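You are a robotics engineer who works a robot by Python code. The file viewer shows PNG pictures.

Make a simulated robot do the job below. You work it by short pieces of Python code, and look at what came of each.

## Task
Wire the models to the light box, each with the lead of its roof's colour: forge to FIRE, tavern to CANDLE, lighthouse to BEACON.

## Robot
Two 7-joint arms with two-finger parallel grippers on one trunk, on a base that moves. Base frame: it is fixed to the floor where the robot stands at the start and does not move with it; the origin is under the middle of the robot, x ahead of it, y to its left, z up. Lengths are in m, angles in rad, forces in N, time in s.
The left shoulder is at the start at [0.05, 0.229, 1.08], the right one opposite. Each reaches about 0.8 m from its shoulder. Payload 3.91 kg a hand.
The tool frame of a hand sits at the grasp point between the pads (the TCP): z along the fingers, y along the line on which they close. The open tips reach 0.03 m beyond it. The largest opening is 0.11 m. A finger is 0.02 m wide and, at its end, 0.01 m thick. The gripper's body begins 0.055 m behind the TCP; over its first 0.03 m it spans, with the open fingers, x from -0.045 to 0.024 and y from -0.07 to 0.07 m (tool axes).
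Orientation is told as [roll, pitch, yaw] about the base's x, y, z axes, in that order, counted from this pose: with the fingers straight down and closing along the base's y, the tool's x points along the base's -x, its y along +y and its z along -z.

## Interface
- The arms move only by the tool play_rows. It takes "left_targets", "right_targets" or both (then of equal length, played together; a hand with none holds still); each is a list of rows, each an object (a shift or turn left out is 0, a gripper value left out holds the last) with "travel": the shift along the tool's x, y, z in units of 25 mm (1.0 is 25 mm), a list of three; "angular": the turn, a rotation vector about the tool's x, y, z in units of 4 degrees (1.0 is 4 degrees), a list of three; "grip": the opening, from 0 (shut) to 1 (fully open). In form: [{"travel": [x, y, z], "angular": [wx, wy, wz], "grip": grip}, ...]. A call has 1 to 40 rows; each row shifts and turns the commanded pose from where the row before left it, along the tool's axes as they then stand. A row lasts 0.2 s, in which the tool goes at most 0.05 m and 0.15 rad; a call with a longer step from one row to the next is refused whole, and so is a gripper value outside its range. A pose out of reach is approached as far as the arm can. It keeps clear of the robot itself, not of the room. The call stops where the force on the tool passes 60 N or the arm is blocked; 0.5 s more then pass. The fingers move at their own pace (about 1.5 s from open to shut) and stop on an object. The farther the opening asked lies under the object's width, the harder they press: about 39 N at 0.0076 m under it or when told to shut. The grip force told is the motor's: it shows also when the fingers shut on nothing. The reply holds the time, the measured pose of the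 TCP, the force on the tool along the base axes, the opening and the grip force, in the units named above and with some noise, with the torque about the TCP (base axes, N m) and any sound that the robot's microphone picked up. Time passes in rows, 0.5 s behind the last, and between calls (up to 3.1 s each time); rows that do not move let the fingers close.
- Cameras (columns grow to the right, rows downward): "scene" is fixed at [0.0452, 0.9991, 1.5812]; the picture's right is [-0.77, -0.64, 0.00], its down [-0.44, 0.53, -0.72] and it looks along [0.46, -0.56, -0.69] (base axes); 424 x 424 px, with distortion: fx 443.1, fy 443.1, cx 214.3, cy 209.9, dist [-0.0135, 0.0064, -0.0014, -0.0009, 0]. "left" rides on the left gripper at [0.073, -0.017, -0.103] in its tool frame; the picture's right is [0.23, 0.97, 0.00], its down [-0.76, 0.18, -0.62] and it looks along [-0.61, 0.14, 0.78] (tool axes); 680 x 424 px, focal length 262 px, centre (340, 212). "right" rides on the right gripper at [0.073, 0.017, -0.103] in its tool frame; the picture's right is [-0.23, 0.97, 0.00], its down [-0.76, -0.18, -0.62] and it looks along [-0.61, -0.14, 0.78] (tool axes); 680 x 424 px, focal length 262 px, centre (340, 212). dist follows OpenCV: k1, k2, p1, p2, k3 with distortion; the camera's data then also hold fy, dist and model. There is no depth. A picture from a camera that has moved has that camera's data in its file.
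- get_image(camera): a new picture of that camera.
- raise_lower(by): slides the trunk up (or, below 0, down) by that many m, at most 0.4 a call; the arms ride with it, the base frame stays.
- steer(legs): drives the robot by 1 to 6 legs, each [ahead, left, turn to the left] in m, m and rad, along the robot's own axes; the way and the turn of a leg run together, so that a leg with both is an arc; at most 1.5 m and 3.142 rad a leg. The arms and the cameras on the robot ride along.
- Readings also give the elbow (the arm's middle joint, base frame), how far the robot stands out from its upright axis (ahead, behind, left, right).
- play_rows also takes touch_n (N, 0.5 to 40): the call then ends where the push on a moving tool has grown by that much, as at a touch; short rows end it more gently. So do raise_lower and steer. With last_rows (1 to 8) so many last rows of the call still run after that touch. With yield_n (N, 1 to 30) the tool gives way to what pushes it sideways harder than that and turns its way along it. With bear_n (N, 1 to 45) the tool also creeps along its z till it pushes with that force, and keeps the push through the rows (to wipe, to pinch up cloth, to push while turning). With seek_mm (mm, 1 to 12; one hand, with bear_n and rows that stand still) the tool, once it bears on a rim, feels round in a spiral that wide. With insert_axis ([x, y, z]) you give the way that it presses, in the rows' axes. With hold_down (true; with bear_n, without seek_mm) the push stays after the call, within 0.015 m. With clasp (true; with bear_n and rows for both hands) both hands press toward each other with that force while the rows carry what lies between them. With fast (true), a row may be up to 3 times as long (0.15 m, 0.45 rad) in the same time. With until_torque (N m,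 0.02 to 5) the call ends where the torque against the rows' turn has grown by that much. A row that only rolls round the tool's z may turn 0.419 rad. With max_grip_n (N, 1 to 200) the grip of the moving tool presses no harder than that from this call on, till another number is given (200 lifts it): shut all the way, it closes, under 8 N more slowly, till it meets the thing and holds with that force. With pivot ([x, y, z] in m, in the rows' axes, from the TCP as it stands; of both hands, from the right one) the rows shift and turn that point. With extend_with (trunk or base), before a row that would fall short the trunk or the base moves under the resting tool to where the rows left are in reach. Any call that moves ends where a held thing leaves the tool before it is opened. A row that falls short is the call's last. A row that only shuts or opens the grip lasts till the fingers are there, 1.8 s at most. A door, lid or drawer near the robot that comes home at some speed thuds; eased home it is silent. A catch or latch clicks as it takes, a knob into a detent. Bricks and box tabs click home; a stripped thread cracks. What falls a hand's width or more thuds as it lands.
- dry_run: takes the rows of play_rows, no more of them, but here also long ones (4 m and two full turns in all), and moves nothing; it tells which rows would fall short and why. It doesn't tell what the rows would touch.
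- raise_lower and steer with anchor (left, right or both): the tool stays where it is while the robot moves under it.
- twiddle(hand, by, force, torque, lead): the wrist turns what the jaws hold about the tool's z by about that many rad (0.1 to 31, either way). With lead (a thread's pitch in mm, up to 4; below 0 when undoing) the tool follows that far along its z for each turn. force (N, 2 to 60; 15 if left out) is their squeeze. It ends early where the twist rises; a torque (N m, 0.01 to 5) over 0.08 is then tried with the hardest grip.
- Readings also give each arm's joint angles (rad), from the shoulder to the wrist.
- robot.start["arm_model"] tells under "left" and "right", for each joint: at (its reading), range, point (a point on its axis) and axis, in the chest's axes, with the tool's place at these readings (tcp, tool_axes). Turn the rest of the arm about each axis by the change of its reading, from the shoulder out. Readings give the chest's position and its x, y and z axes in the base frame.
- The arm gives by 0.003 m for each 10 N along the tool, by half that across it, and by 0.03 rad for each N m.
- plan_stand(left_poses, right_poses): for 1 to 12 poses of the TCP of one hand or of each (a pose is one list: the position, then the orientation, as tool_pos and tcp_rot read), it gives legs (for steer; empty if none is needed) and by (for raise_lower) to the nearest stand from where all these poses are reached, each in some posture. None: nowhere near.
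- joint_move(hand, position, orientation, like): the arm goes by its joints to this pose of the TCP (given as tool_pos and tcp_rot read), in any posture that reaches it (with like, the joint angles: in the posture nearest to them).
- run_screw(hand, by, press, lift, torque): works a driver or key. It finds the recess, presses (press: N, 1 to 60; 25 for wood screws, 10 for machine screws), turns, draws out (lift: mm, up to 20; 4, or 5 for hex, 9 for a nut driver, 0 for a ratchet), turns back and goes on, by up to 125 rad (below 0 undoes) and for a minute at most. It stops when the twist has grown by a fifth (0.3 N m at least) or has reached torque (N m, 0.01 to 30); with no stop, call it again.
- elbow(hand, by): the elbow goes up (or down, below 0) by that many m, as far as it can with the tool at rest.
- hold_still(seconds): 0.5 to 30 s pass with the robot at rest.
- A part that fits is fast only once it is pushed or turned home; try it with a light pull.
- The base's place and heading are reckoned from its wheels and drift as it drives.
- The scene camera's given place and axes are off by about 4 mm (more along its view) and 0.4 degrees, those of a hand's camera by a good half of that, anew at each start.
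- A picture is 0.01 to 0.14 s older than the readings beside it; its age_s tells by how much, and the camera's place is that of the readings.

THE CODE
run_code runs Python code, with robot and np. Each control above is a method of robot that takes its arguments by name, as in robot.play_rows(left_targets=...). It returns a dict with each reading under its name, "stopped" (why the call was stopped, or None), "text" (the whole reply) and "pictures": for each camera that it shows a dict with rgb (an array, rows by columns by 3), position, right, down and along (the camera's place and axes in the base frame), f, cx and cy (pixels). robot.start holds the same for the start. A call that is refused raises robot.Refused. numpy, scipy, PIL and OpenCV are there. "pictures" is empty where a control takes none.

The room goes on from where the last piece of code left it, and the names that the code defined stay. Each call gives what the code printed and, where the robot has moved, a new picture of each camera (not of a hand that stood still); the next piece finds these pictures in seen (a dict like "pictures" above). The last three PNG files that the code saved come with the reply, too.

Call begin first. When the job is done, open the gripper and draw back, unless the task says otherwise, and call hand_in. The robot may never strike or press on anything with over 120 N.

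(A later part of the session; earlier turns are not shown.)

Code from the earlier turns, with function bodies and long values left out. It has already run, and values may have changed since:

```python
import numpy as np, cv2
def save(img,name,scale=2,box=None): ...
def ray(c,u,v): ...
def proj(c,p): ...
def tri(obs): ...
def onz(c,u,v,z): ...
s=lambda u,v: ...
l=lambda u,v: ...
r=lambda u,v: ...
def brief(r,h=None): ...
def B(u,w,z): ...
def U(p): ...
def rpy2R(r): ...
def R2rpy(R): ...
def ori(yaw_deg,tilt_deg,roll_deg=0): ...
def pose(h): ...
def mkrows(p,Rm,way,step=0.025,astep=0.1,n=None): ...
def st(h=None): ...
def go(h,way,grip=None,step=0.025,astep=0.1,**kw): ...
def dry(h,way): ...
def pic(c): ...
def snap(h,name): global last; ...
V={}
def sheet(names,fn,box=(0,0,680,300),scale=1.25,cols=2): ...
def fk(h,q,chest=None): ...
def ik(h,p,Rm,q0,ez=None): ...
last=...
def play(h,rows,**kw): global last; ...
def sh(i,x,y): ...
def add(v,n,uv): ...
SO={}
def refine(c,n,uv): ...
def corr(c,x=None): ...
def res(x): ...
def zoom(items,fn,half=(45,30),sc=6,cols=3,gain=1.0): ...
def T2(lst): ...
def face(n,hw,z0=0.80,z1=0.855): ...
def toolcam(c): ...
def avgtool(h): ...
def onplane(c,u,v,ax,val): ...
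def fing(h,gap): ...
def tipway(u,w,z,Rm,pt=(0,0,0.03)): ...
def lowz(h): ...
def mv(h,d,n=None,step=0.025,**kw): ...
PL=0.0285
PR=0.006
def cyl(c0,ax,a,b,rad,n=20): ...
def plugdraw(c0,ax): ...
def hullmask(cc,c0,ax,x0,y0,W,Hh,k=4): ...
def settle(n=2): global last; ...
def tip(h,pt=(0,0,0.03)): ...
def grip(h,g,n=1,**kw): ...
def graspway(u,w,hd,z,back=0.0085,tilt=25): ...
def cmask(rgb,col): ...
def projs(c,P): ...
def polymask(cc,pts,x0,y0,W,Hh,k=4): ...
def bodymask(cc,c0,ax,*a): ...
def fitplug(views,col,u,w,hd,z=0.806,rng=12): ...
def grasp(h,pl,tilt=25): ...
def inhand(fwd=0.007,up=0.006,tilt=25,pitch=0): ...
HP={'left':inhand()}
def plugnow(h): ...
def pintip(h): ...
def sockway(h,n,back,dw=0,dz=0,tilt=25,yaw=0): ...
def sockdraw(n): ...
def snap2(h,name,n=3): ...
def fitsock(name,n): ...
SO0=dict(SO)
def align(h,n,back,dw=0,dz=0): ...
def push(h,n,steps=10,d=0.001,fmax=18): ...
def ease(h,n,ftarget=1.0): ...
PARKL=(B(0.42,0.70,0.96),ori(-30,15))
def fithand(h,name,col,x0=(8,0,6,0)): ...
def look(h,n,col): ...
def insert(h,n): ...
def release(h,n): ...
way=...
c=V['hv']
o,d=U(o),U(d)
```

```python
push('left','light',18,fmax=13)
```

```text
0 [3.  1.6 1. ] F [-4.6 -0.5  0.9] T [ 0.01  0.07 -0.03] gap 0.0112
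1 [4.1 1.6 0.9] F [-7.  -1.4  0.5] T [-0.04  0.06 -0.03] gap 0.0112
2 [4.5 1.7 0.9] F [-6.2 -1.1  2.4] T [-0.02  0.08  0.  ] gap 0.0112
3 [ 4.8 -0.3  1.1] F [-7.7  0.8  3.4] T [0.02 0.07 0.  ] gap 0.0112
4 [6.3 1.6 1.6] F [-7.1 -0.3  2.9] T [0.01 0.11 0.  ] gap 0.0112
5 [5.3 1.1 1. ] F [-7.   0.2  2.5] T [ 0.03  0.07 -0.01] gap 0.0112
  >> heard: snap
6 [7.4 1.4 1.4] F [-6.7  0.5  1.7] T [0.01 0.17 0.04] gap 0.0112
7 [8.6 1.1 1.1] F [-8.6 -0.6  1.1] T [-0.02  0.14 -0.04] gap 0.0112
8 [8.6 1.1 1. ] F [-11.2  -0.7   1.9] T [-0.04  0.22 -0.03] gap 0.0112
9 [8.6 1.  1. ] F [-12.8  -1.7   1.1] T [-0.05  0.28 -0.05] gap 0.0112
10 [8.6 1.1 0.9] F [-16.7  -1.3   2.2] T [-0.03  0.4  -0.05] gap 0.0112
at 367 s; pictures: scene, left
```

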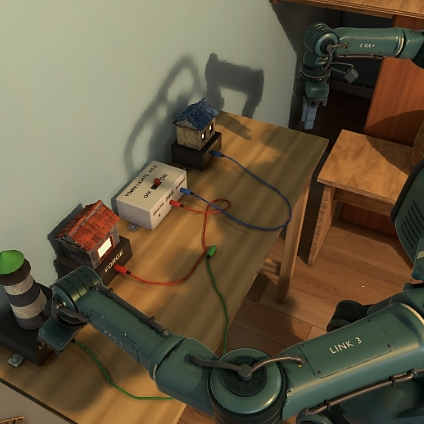

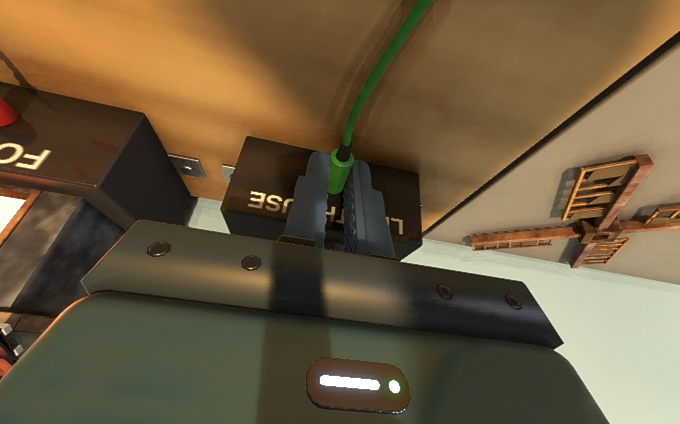

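```python
release('left','light')
snap2('left','c5',1)
zoom([('c5',SO['light'])],'a.png',half=(110,70),sc=4,gain=1.3)
sc=pic('scene');g=U(onz(sc,212,251.5,0.806));print(g)
way=[graspway(0.58,0.55,-40,0.90),graspway(g[0],g[1],-85,0.84)]
dry('left',way)
go('left',way,grip=0.22);snap2('left','tmp',2);st('left')
pl=fitplug(['tmp'],'green',g[0],g[1],-85,rng=16)
```

```text
ease [8.7 1.2 1. ] [-14.2  -0.8   3.2]
ease [8.7 1.1 1. ] [-8.4 -0.   2.7]
ease [8.6 1.  1.1] [-3.3  0.5  0.5]
ease [8.6 1.2 1.1] [0.3 0.8 0.5]
[0.5751 0.3641 0.806 ]
left 12 every row is in reach
stopped: None clock 378.9
left uwz [0.5718 0.3747 0.8694] yaw -85.0 tilt 24.9 roll 0.1 F [-0.6  0.  -0. ] T [ 0.   -0.03  0.  ] gap 0.0241 gf 0.0 q [1.506, 0.66, -1.6, 1.662, 1.726, -1.124, -0.534] elb [0.39 0.7  1.06]
plug [  0.5792   0.3728 -88.0213] score 945.11
at 379 s; pictures: scene, left, a.png, fit.png
```

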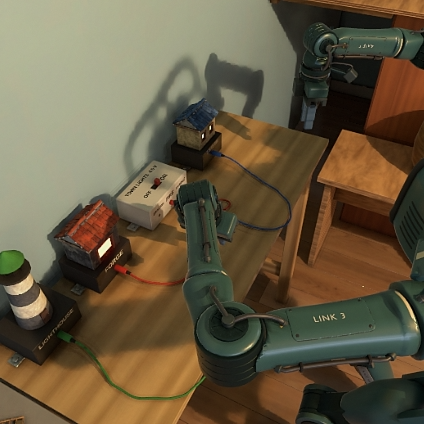

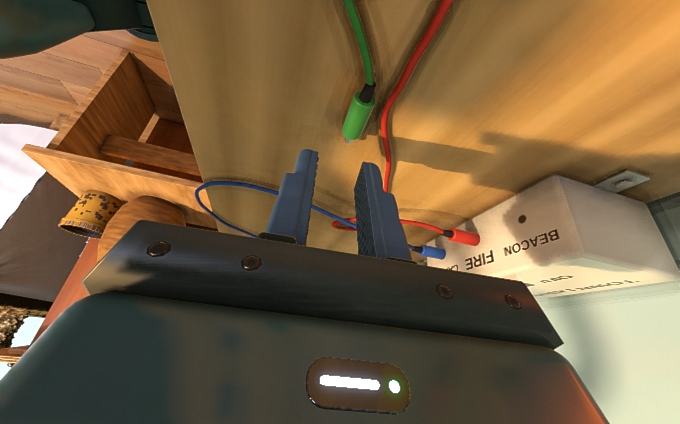

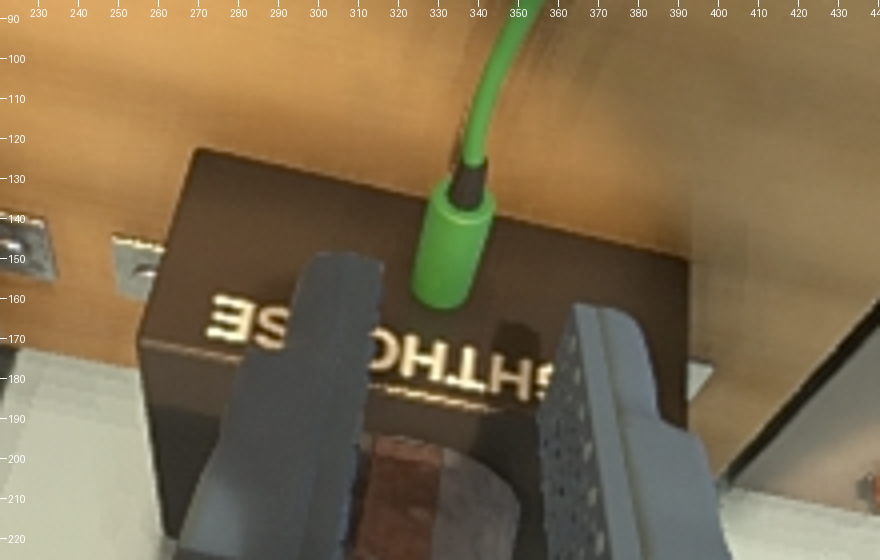

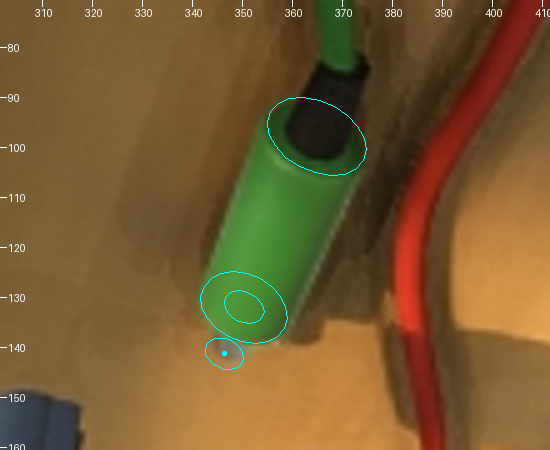

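```python
c=V['tmp']
mr=cmask(c['rgb'],'red');mg=cmask(c['rgb'],'green')
for v in range(0,195,12):
    xs=np.where(mr[v,330:470]>.5)[0]+330;xg=np.where(mg[v,320:400]>.5)[0]+320
    print(v,'red',U(onz(c,xs.mean(),v,0.802))[:2] if len(xs) else None,'green',U(onz(c,xg.mean(),v,0.803))[:2] if len(xg) and v<85 else None)
```

```text
0 red [0.5933 0.4404] green [0.5545 0.4273]
12 red [0.5941 0.436 ] green [0.5576 0.4237]
24 red [0.5945 0.4312] green [0.5611 0.4198]
36 red [0.5945 0.4258] green [0.5646 0.4156]
48 red [0.5945 0.42  ] green [0.5682 0.411 ]
60 red [0.5943 0.4136] green [0.5718 0.406 ]
72 red [0.5948 0.4069] green [0.5753 0.4003]
84 red [0.5951 0.3995] green [0.5785 0.3939]
96 red [0.5949 0.3911] green None
108 red [0.5943 0.3817] green None
120 red [0.5967 0.3725] green None
132 red [0.6023 0.3634] green None
144 red [0.6075 0.3529] green None
156 red [0.6152 0.3419] green None
168 red [0.6218 0.3285] green None
180 red [0.6281 0.3127] green None
192 red None green None
at 379 s; pictures: none, as the robot has not moved
```

```python
grip('left',0.27)
go('left',[tipway(0.5745,0.374,0.83,ori(-88,3)),tipway(0.5745,0.374,0.817,ori(-88,3))],step=0.008);settle();print(tip('left'),lowz('left'))
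e=np.array([0.5745,0.374,0])-tip('left');mv('left',(e[0]*.8,e[1]*.8,0),n=2);settle();print(tip('left'),lowz('left'))
mv('left',(0,0,0.8052-lowz('left')),n=12,touch_n=1.5);settle();print(tip('left'),lowz('left'))
snap2('left','tmp',1);save(V['tmp'],'a.png',5,(270,90,430,230))
```

```text
[0.5762 0.3761 0.8186] 0.8181082199540727
[0.5748 0.3754 0.8167] 0.8162462038527039
[0.5748 0.3739 0.8066] 0.8061462038527039
at 388 s; pictures: scene, left, a.png
```

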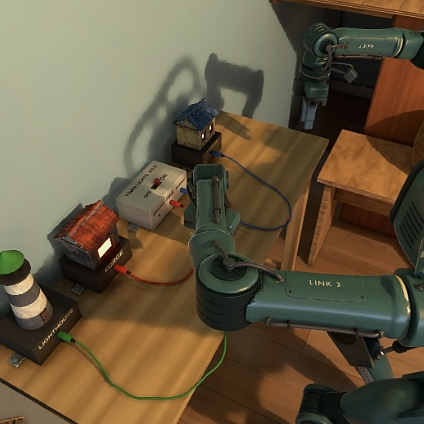

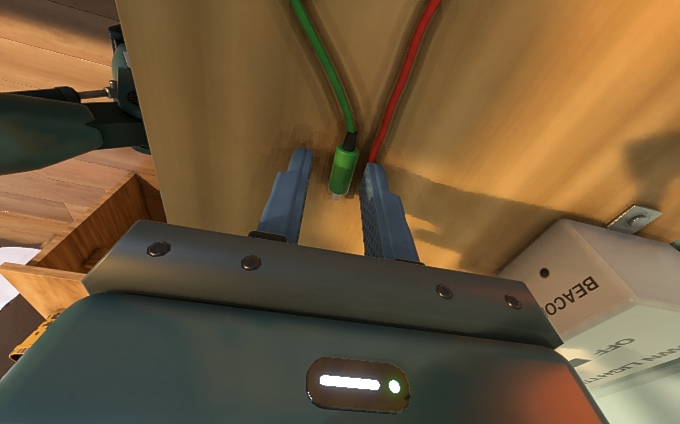

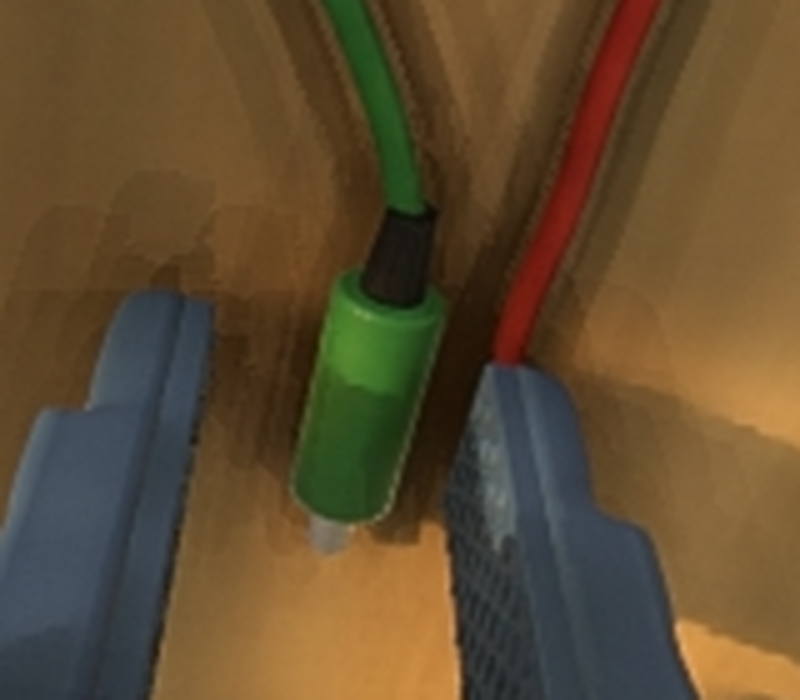

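```python
mv('left',(-0.014,0,-0.001),n=8,touch_n=3);settle(1);print(tip('left'),lowz('left'))
mv('left',(-0.014,0,-0.002),n=8,touch_n=3);settle(1);print(tip('left'),lowz('left'))
mv('left',(0.005,0,0),n=3)
snap2('left','tmp',1);save(V['tmp'],'a.png',5,(270,90,430,230))
```

```text
[0.5606 0.3736 0.8052] 0.8047166917872196
[0.5488 0.3752 0.8043] 0.8038166917872196
at 394 s; pictures: scene, left, a.png
```

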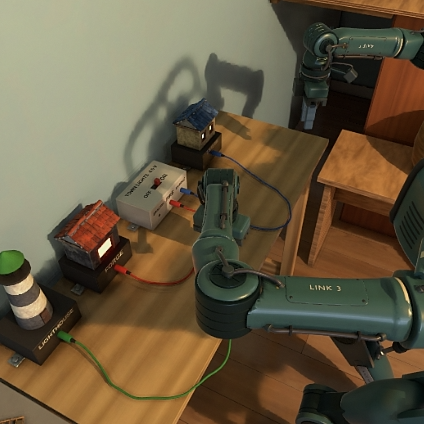

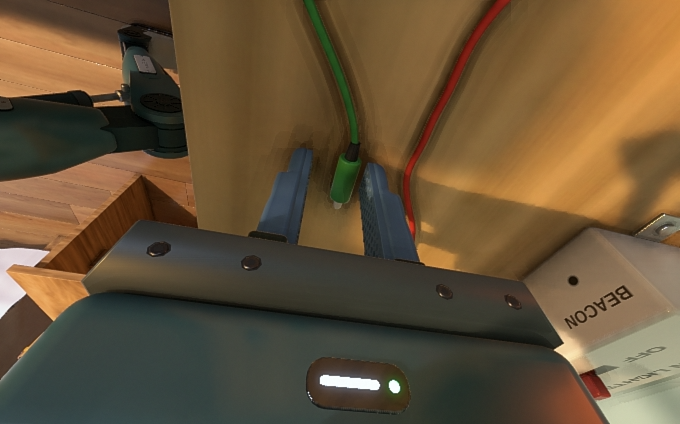

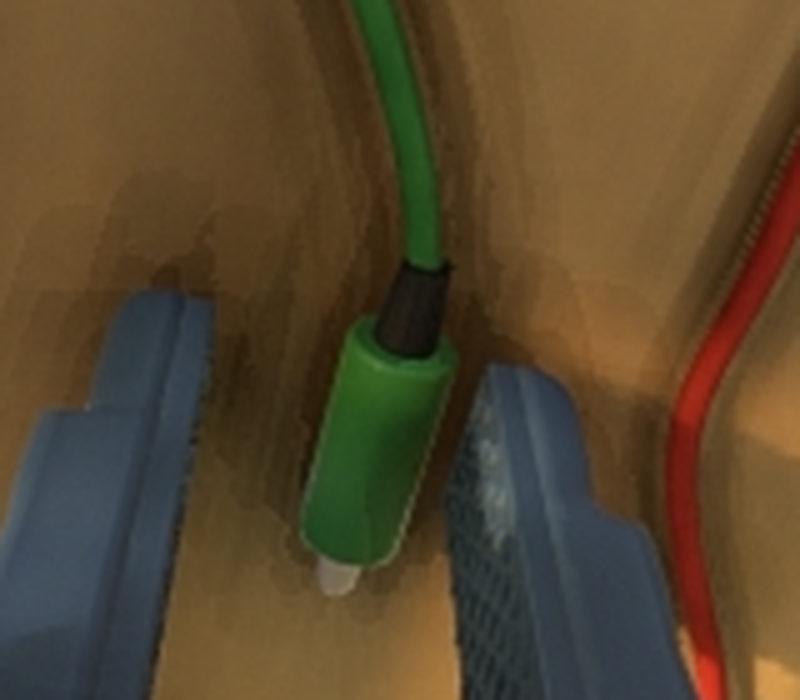

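```python
pl=fitplug(['tmp'],'green',0.557,0.368,-88)
mv('left',(0.002,0,0.022),n=4)
go('left',graspway(*pl,0.822));snap2('left','tmp',2);st('left')
pl=fitplug(['tmp'],'green',*pl)
```

```text
plug [  0.5559   0.372  -88.4552] score 1072.49
stopped: None clock 397.3
left uwz [0.5557 0.383  0.8544] yaw -88.6 tilt 25.0 roll -0.1 F [-0.1 -0.   0.1] T [ 0.   -0.02  0.01] gap 0.0301 gf 0.1 q [1.456, 0.695, -1.597, 1.703, 1.712, -1.115, -0.6] elb [0.37 0.7  1.06]
plug [  0.5582   0.3706 -88.1841] score 810.8
at 397 s; pictures: scene, left, fit.png
```

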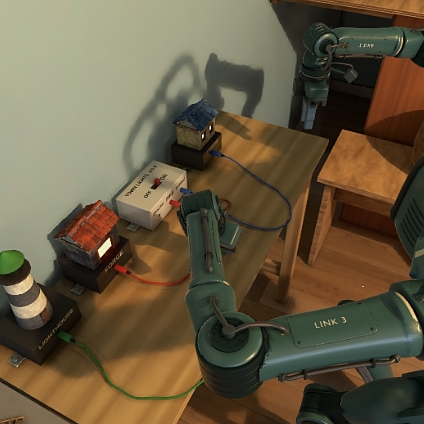

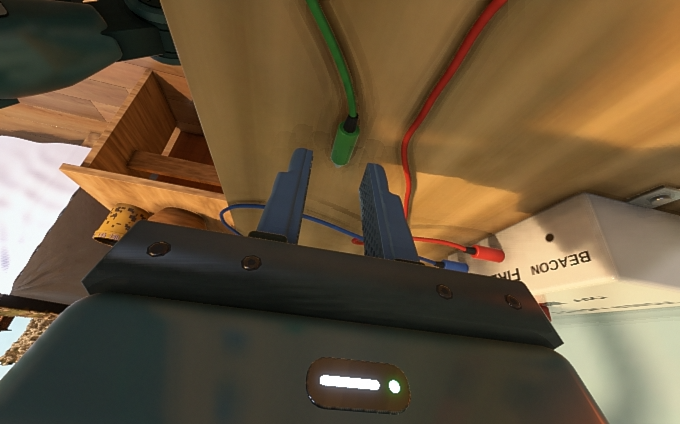

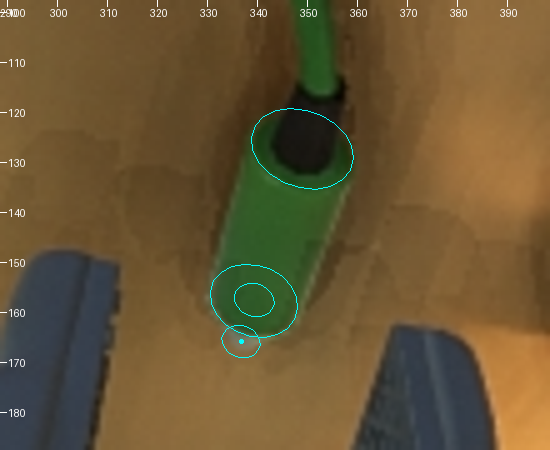

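```python
grasp('left',(0.5572,0.3708,-88.3))
HP['left']=inhand(0.008)
mv('left',(0,0,0.04),n=5)
way=[graspway(0.59,0.36,-55,0.875),graspway(0.65,0.345,-15,0.865),sockway('left','beacon',0.015,dw=-0.006)]
dry('left',way+[sockway('left','beacon',-0.018)])
go('left',way,step=0.010,astep=0.06);st('left')
look('left','beacon','green')
```

```text
err [ 0.0018  0.0011 -0.0002]
  >> stopped in row 11 (left hand): the force on the tool changed by as much as was asked; the commanded pose now lies on the row's line, as far along as the tool got
low 0.8009416699262099 [0.5566 0.3805 0.801 ]
stopped: None clock 404.4
left uwz [0.5559 0.3837 0.8324] yaw -88.0 tilt 24.9 roll -0.1 F [ 0.6 -0.6 -0.5] T [-0.01  0.04 -0.02] gap 0.0113 gf 38.8 q [1.412, 0.688, -1.609, 1.682, 1.679, -1.08, -0.609] elb [0.38 0.7  1.04]
left 13 every row is in reach
stopped: None clock 412.0
left uwz [0.6842 0.3356 0.8505] yaw -0.2 tilt 25.3 roll 0.1 F [-0.7  0.4 -0.4] T [0.01 0.01 0.01] gap 0.0113 gf 39.2 q [1.524, 0.251, -1.703, 1.281, 1.168, -1.208, 1.133] elb [0.43 0.58 1.07]
in hand fwd,lat,up,pitch [8.33 0.14 6.12 0.55]
beacon shift [-0.      0.0005 -0.0005] px [ 0.8 -0.5]
pin-socket [-15.0677  -7.6705   0.7167]
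at 413 s; pictures: scene, left, a.png
```

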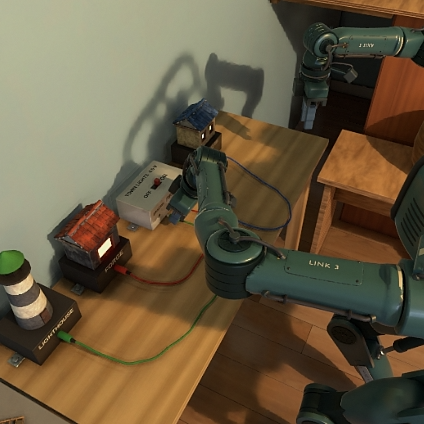

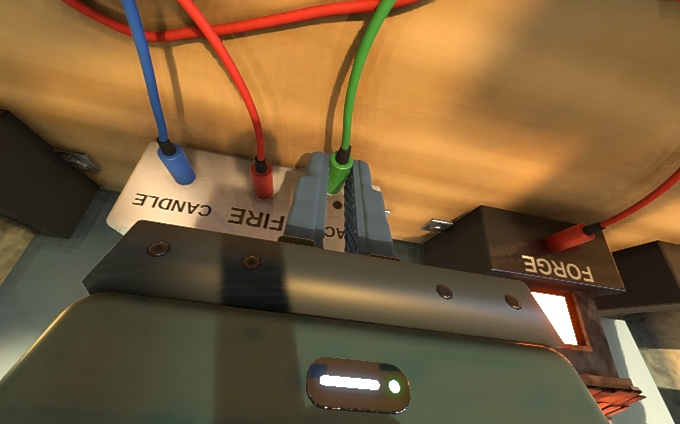

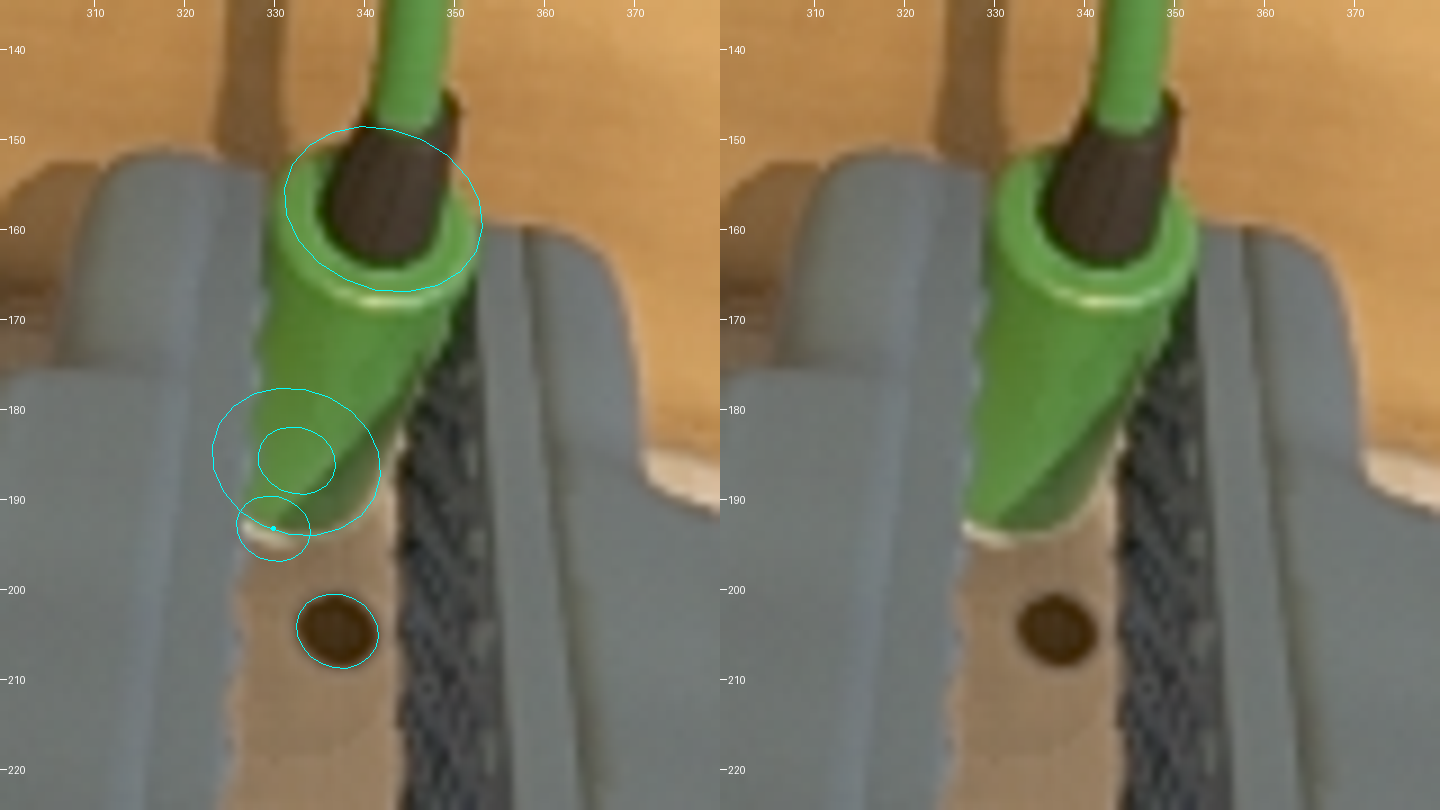

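```python
ok=insert('left','beacon');st('left')
```

```text
aligned [-1.9119 -0.0354  0.2167]
  >> stopped in row 12 (left hand): the force on the tool changed by as much as was asked; the commanded pose now lies on the row's line, as far along as the tool got
first touch [3.6347 0.4282 0.6167]
0 [3.6 0.4 0.6] F [ 1.3  0.6 -0.6] gap 0.0113
1 [3.7 0.3 0.7] F [-4.  -1.6  0.2] gap 0.0113
2 [5.7 0.5 0. ] F [-5.3  0.1  0.5] gap 0.0113
3 [5.  0.2 1.2] F [-6.5  0.6  0.9] gap 0.0113
4 [5.2 0.1 1.1] F [-7.1 -1.3 -0.8] gap 0.0113
5 [ 4.7 -0.3  0.4] F [-8.8  0.4 -0.7] gap 0.0113
6 [7.  0.2 0.9] F [-6.3 -0.7  0.5] gap 0.0113
  >> heard: snap
7 [8.4 0.3 1.6] F [-6.9 -1.  -0.9] gap 0.0113
8 [9.2 0.1 1.4] F [-6.7 -1.2 -0.5] gap 0.0113
9 [9.9 0.8 1.2] F [-7.5 -1.3 -0.9] gap 0.0113
10 [9.7 0.9 1.1] F [-11.5   0.4   1.1] gap 0.0113
11 [9.8 0.8 1. ] F [-15.6   2.4   0.4] gap 0.0113
stopped: None clock 429.5
left uwz [0.7093 0.3442 0.8517] yaw -0.3 tilt 24.1 roll 0.2 F [-15.6   2.4   0.4] T [0.05 0.33 0.1 ] gap 0.0113 gf 39.4 q [1.506, 0.208, -1.676, 1.124, 1.208, -1.196, 1.005] elb [0.43 0.57 1.07]
at 429 s; pictures: scene, left
```

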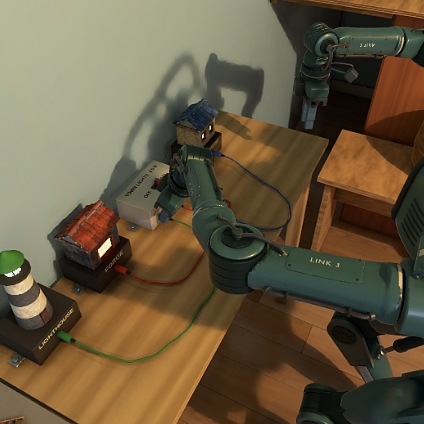

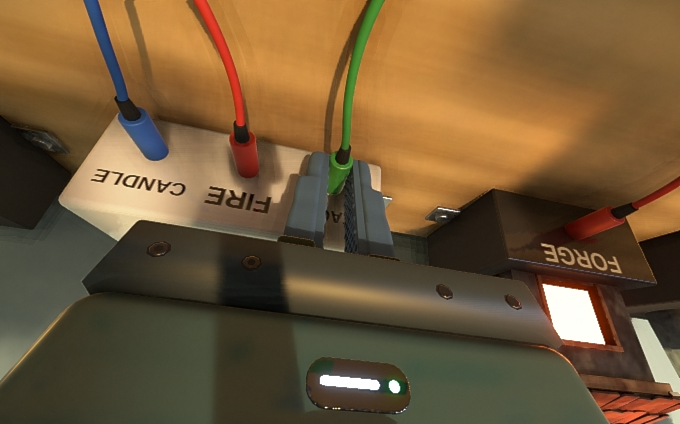

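```python
release('left','beacon')
go('left',(B(0.62,0.30,0.92),ori(0,25)),grip=1.0);snap2('left','f1',1)
go('left',(B(0.58,0.62,0.96),ori(0,30)));snap2('left','f2',1)
go('left',(B(0.50,0.66,1.02),ori(5,50)));snap2('left','f3',1)
st()
sheet(['f1','f2','f3'],'a.png',box=(0,0,680,330))
save(pic('scene'),'s.png',3)
```

```text
ease [9.8 0.9 1. ] [-11.5   1.5   1.6]
ease [9.8 0.8 1. ] [-5.7  0.5 -1.1]
ease [9.8 0.8 1.1] [-2.3 -2.  -2.3]
ease [9.9 0.8 1.1] [ 0.2  0.3 -0.6]
stopped: None clock 443.8
left uwz [0.5003 0.6607 1.022 ] yaw 5.4 tilt 49.8 roll -0.3 F [0.4 0.8 0.5] T [0.03 0.02 0.02] gap 0.1096 gf 0.1 q [1.651, 1.646, -1.396, 2.375, 1.089, -1.169, 0.918] elb [0.12 0.83 1.09]
right uwz [ 0.5029 -0.0183  0.9689] yaw 30.0 tilt 0.1 roll -0.1 F [ 0.2  0.3 -0.9] T [-0.05  0.    0.04] gap 0.0265 gf 0.1 q [1.759, 1.14, -1.553, 1.89, -1.436, 1.724, -2.904] elb [ 0.27 -0.21  1.12]
at 444 s; pictures: scene, left, a.png, s.png
```

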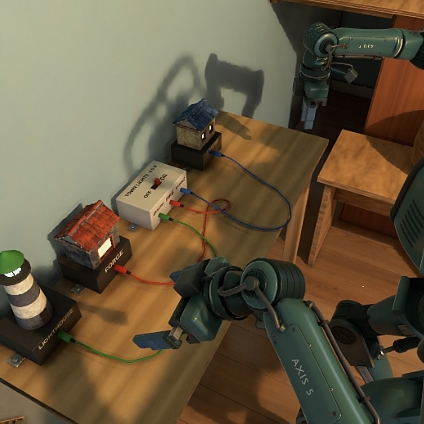

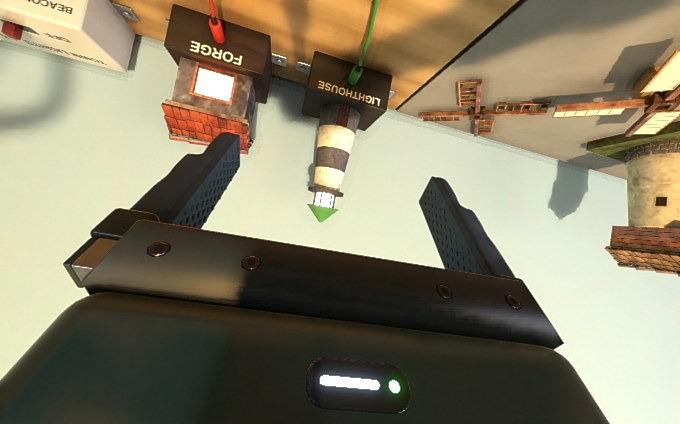

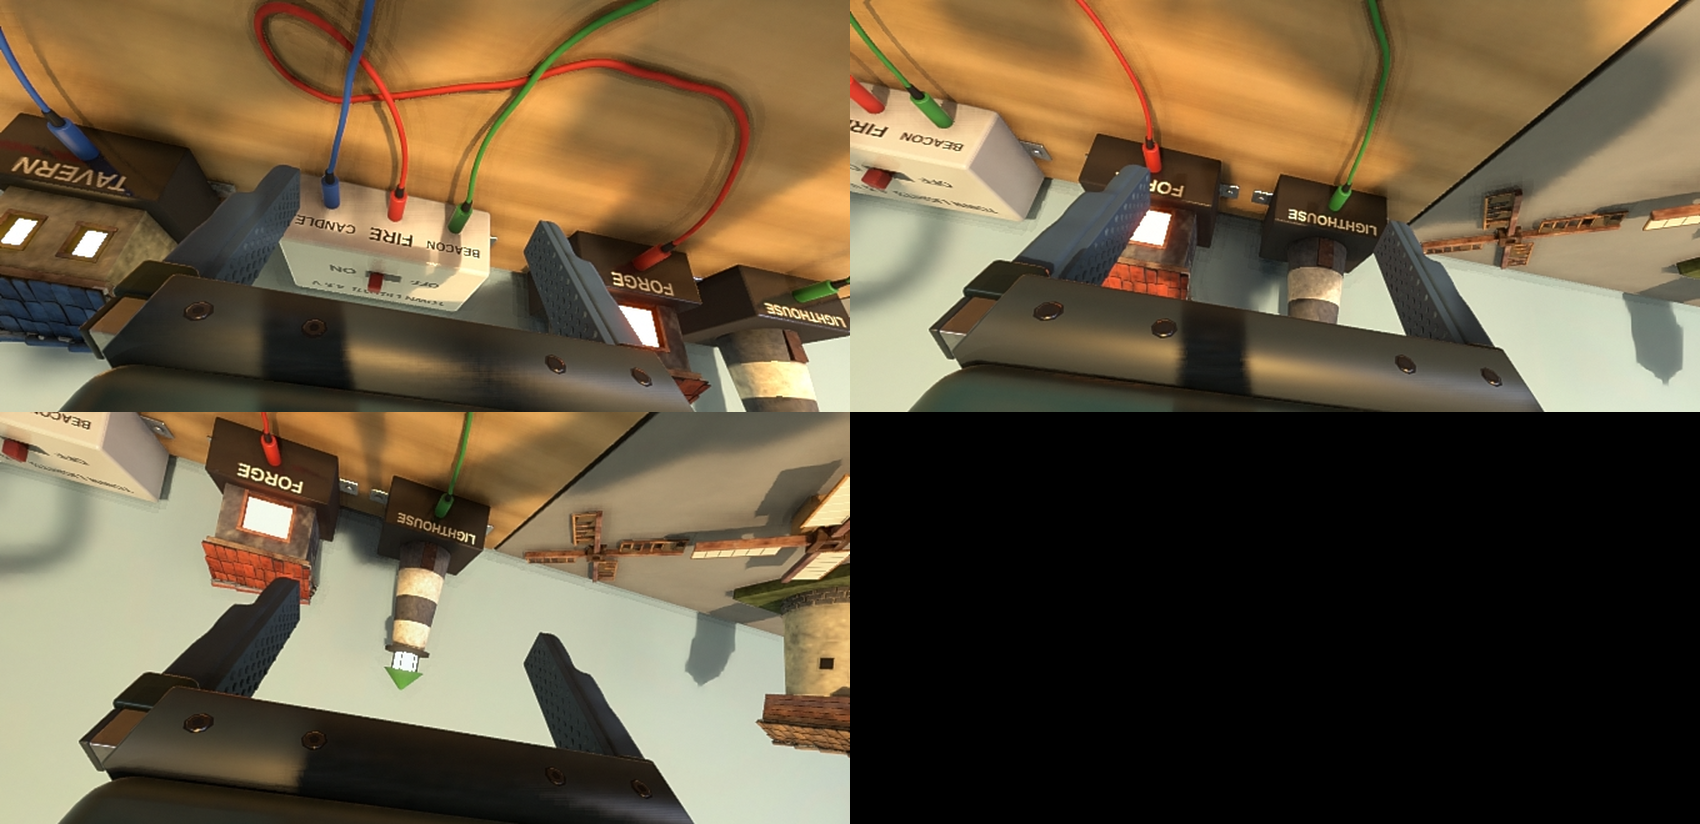

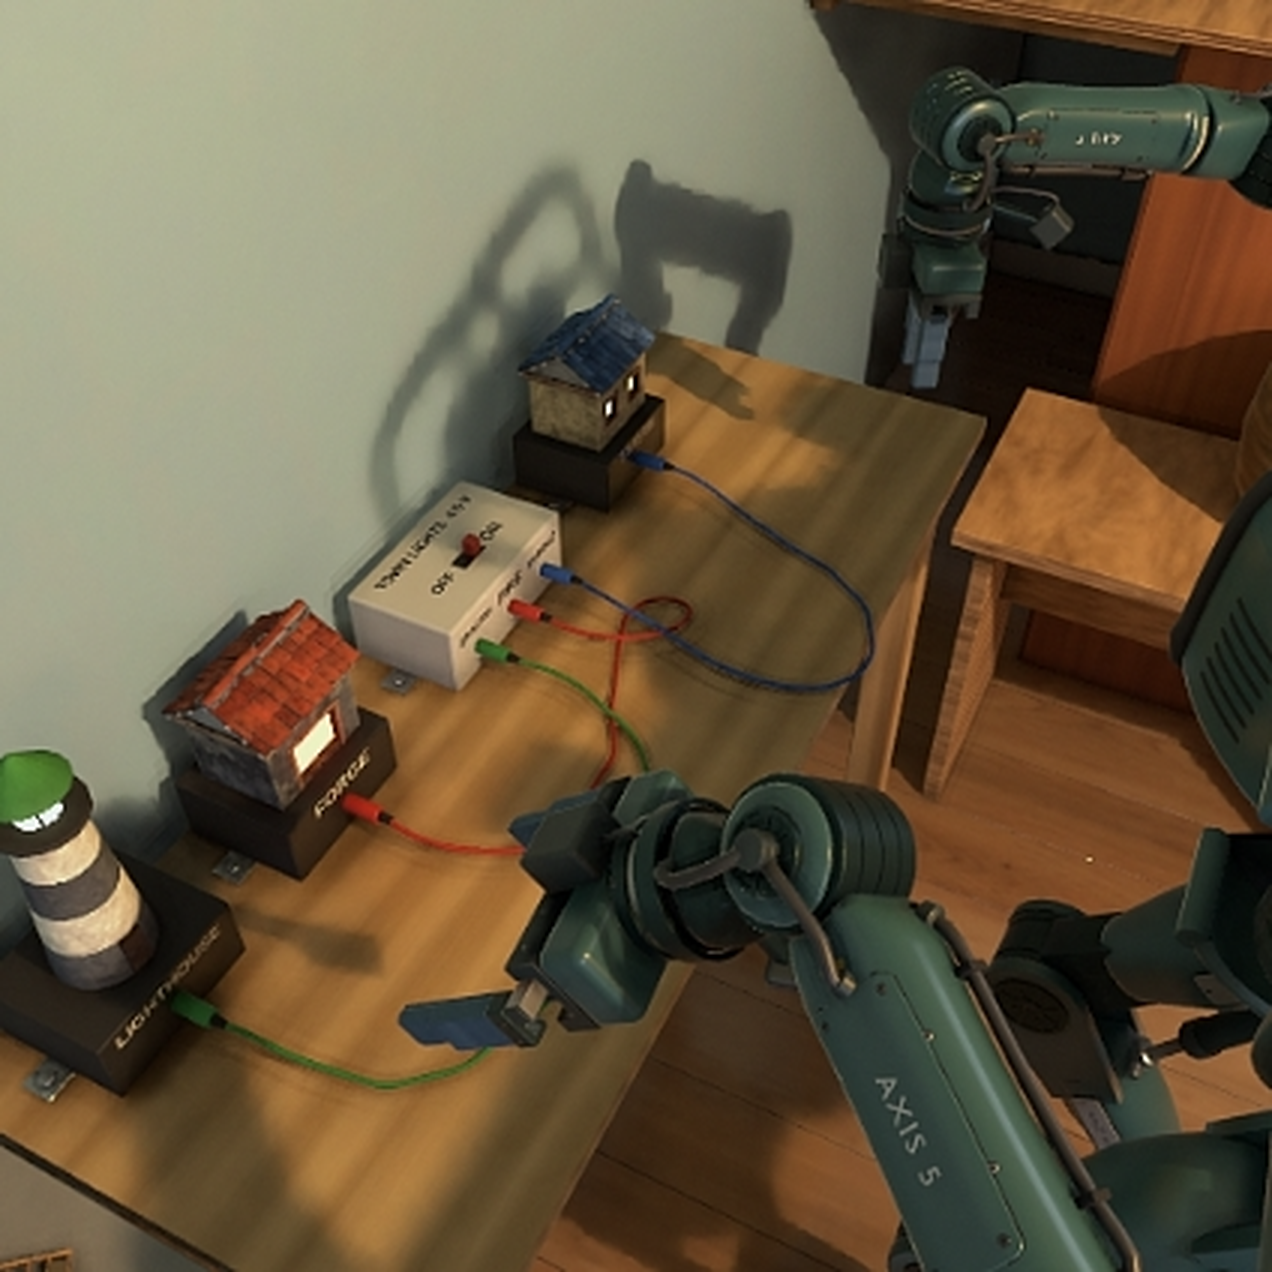

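```python
go('left',PARKL)
go('right',(B(0.46,-0.03,0.99),ori(0,10)),grip=1.0)
last=robot.hold_still(seconds=5);st()
def seated(n): 
    ax=B(1,0,0);return cyl(SO0[n]-ax*PL/2,ax,-PL/2,PL/2,PR)
zoom([(v,SO0[n],seated(n)) for v,n in [('f1','tavern'),('f1','candle'),('f1','fire'),('f1','beacon'),('f1','forge'),('f2','light')]],'a.png',half=(42,38),sc=6,gain=1.3)
save(pic('scene'),'s.png',3)
```

```text
stopped: None clock 452.5
left uwz [0.4194 0.7    0.9585] yaw -30.0 tilt 15.2 roll 0.1 F [0.6 0.5 0.2] T [ 0.01 -0.03 -0.03] gap 0.1096 gf 0.0 q [1.595, 1.721, -1.368, 2.15, 1.714, -1.497, -0.08] elb [0.1  0.83 1.08]
right uwz [ 0.46   -0.031   0.9899] yaw 0.2 tilt 10.0 roll 0.2 F [ 0.5 -0.   0. ] T [-0.01  0.02  0.03] gap 0.1098 gf 0.0 q [1.808, 1.34, -1.478, 2.142, -1.471, 1.691, -2.335] elb [ 0.22 -0.23  1.1 ]
at 453 s; pictures: scene, right, left, a.png, s.png
```

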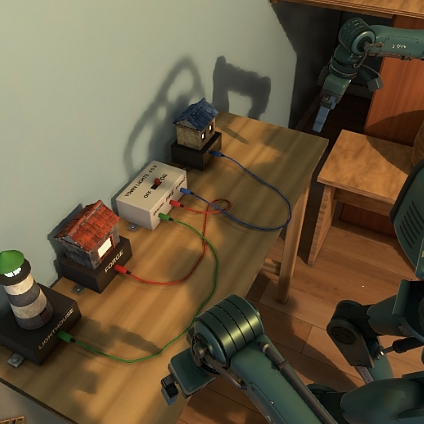

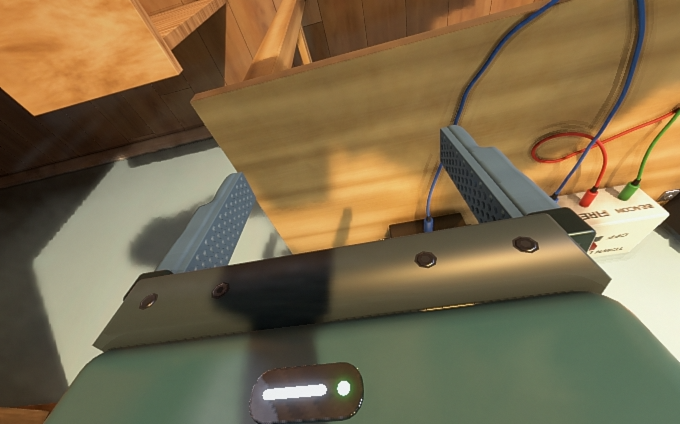

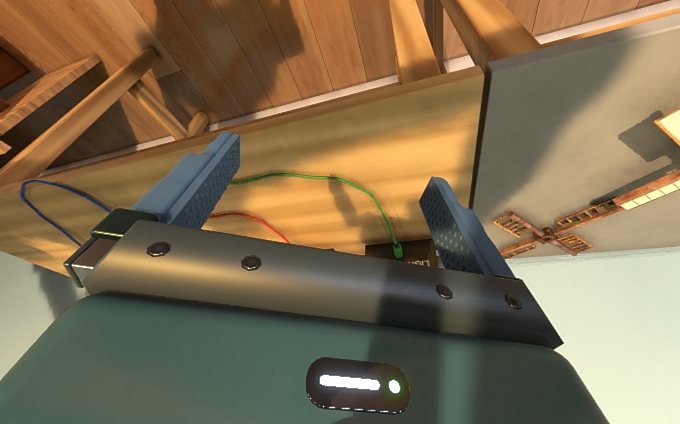

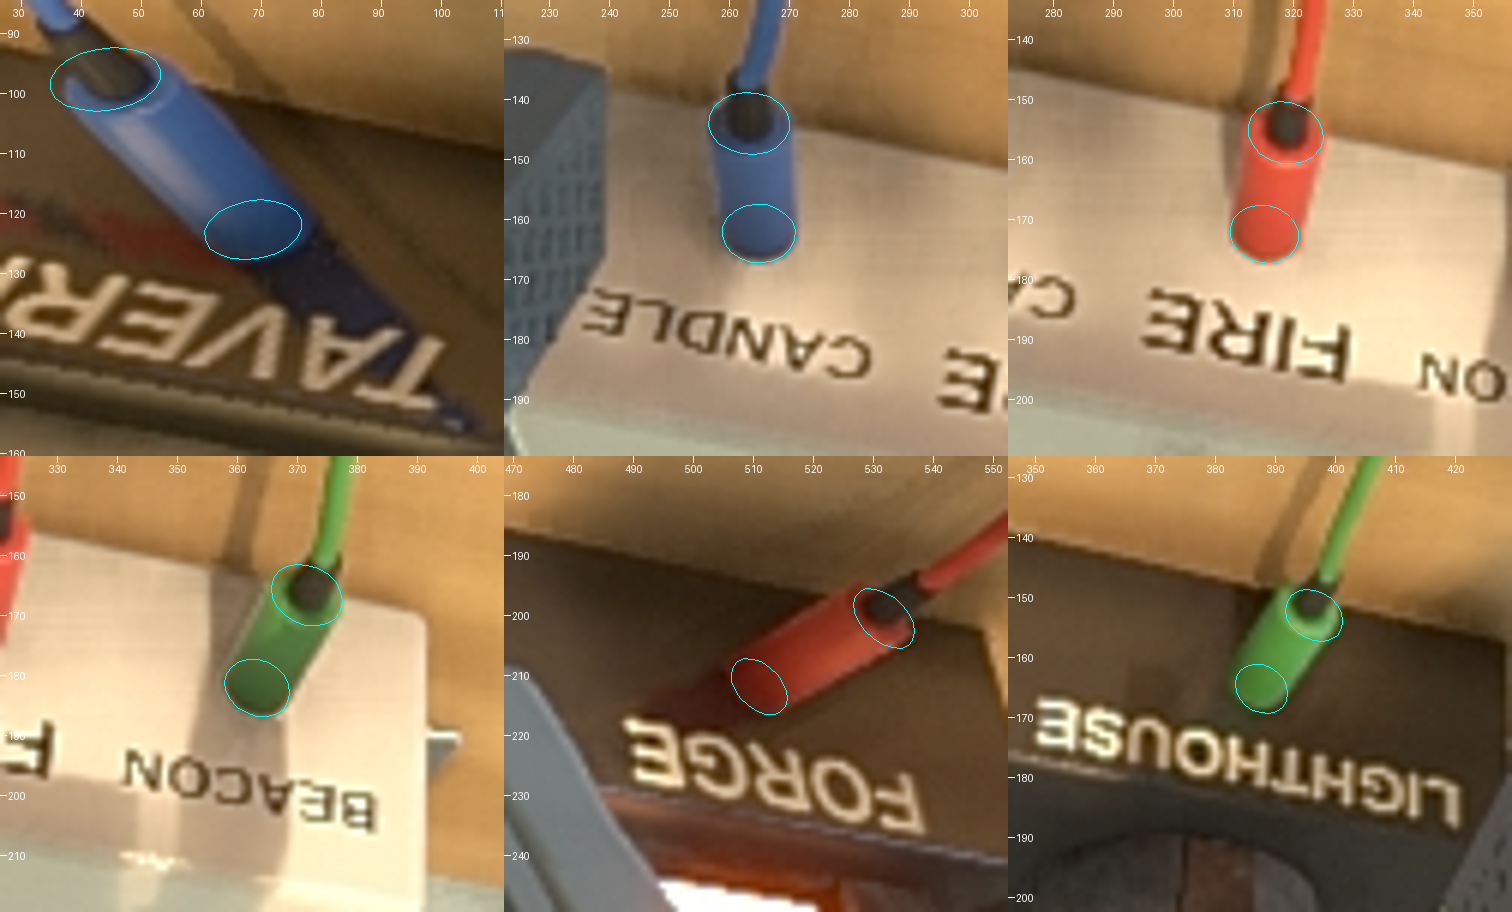

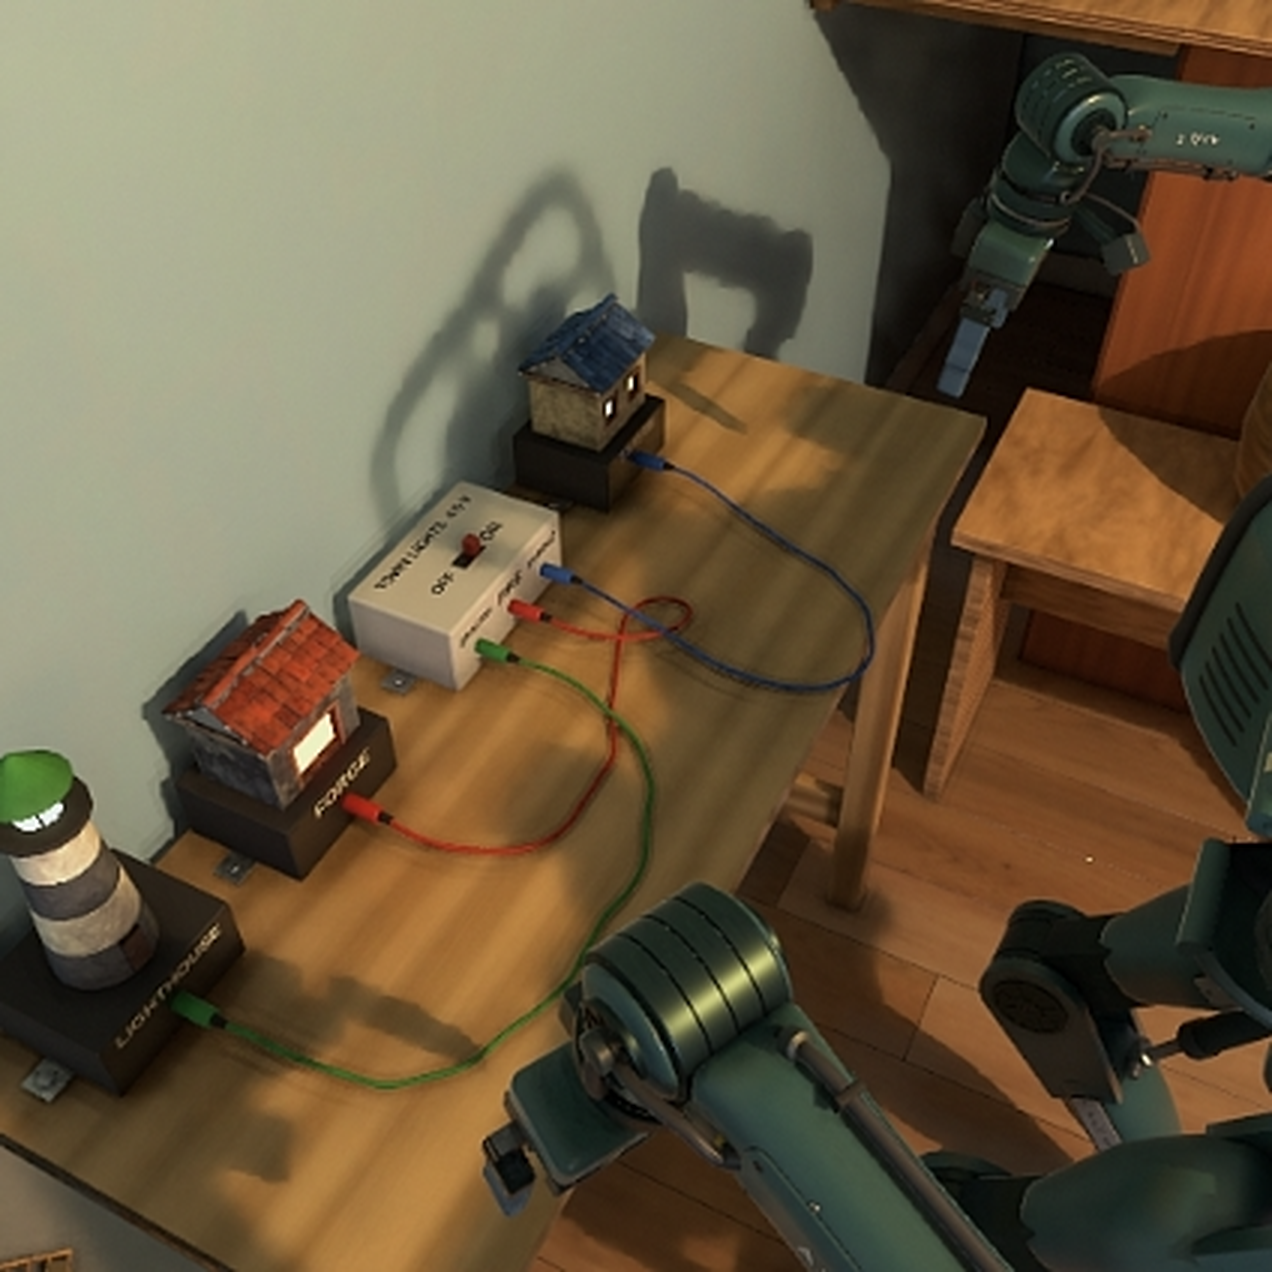

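Request:
hand_in()

```text
Handed in.
```

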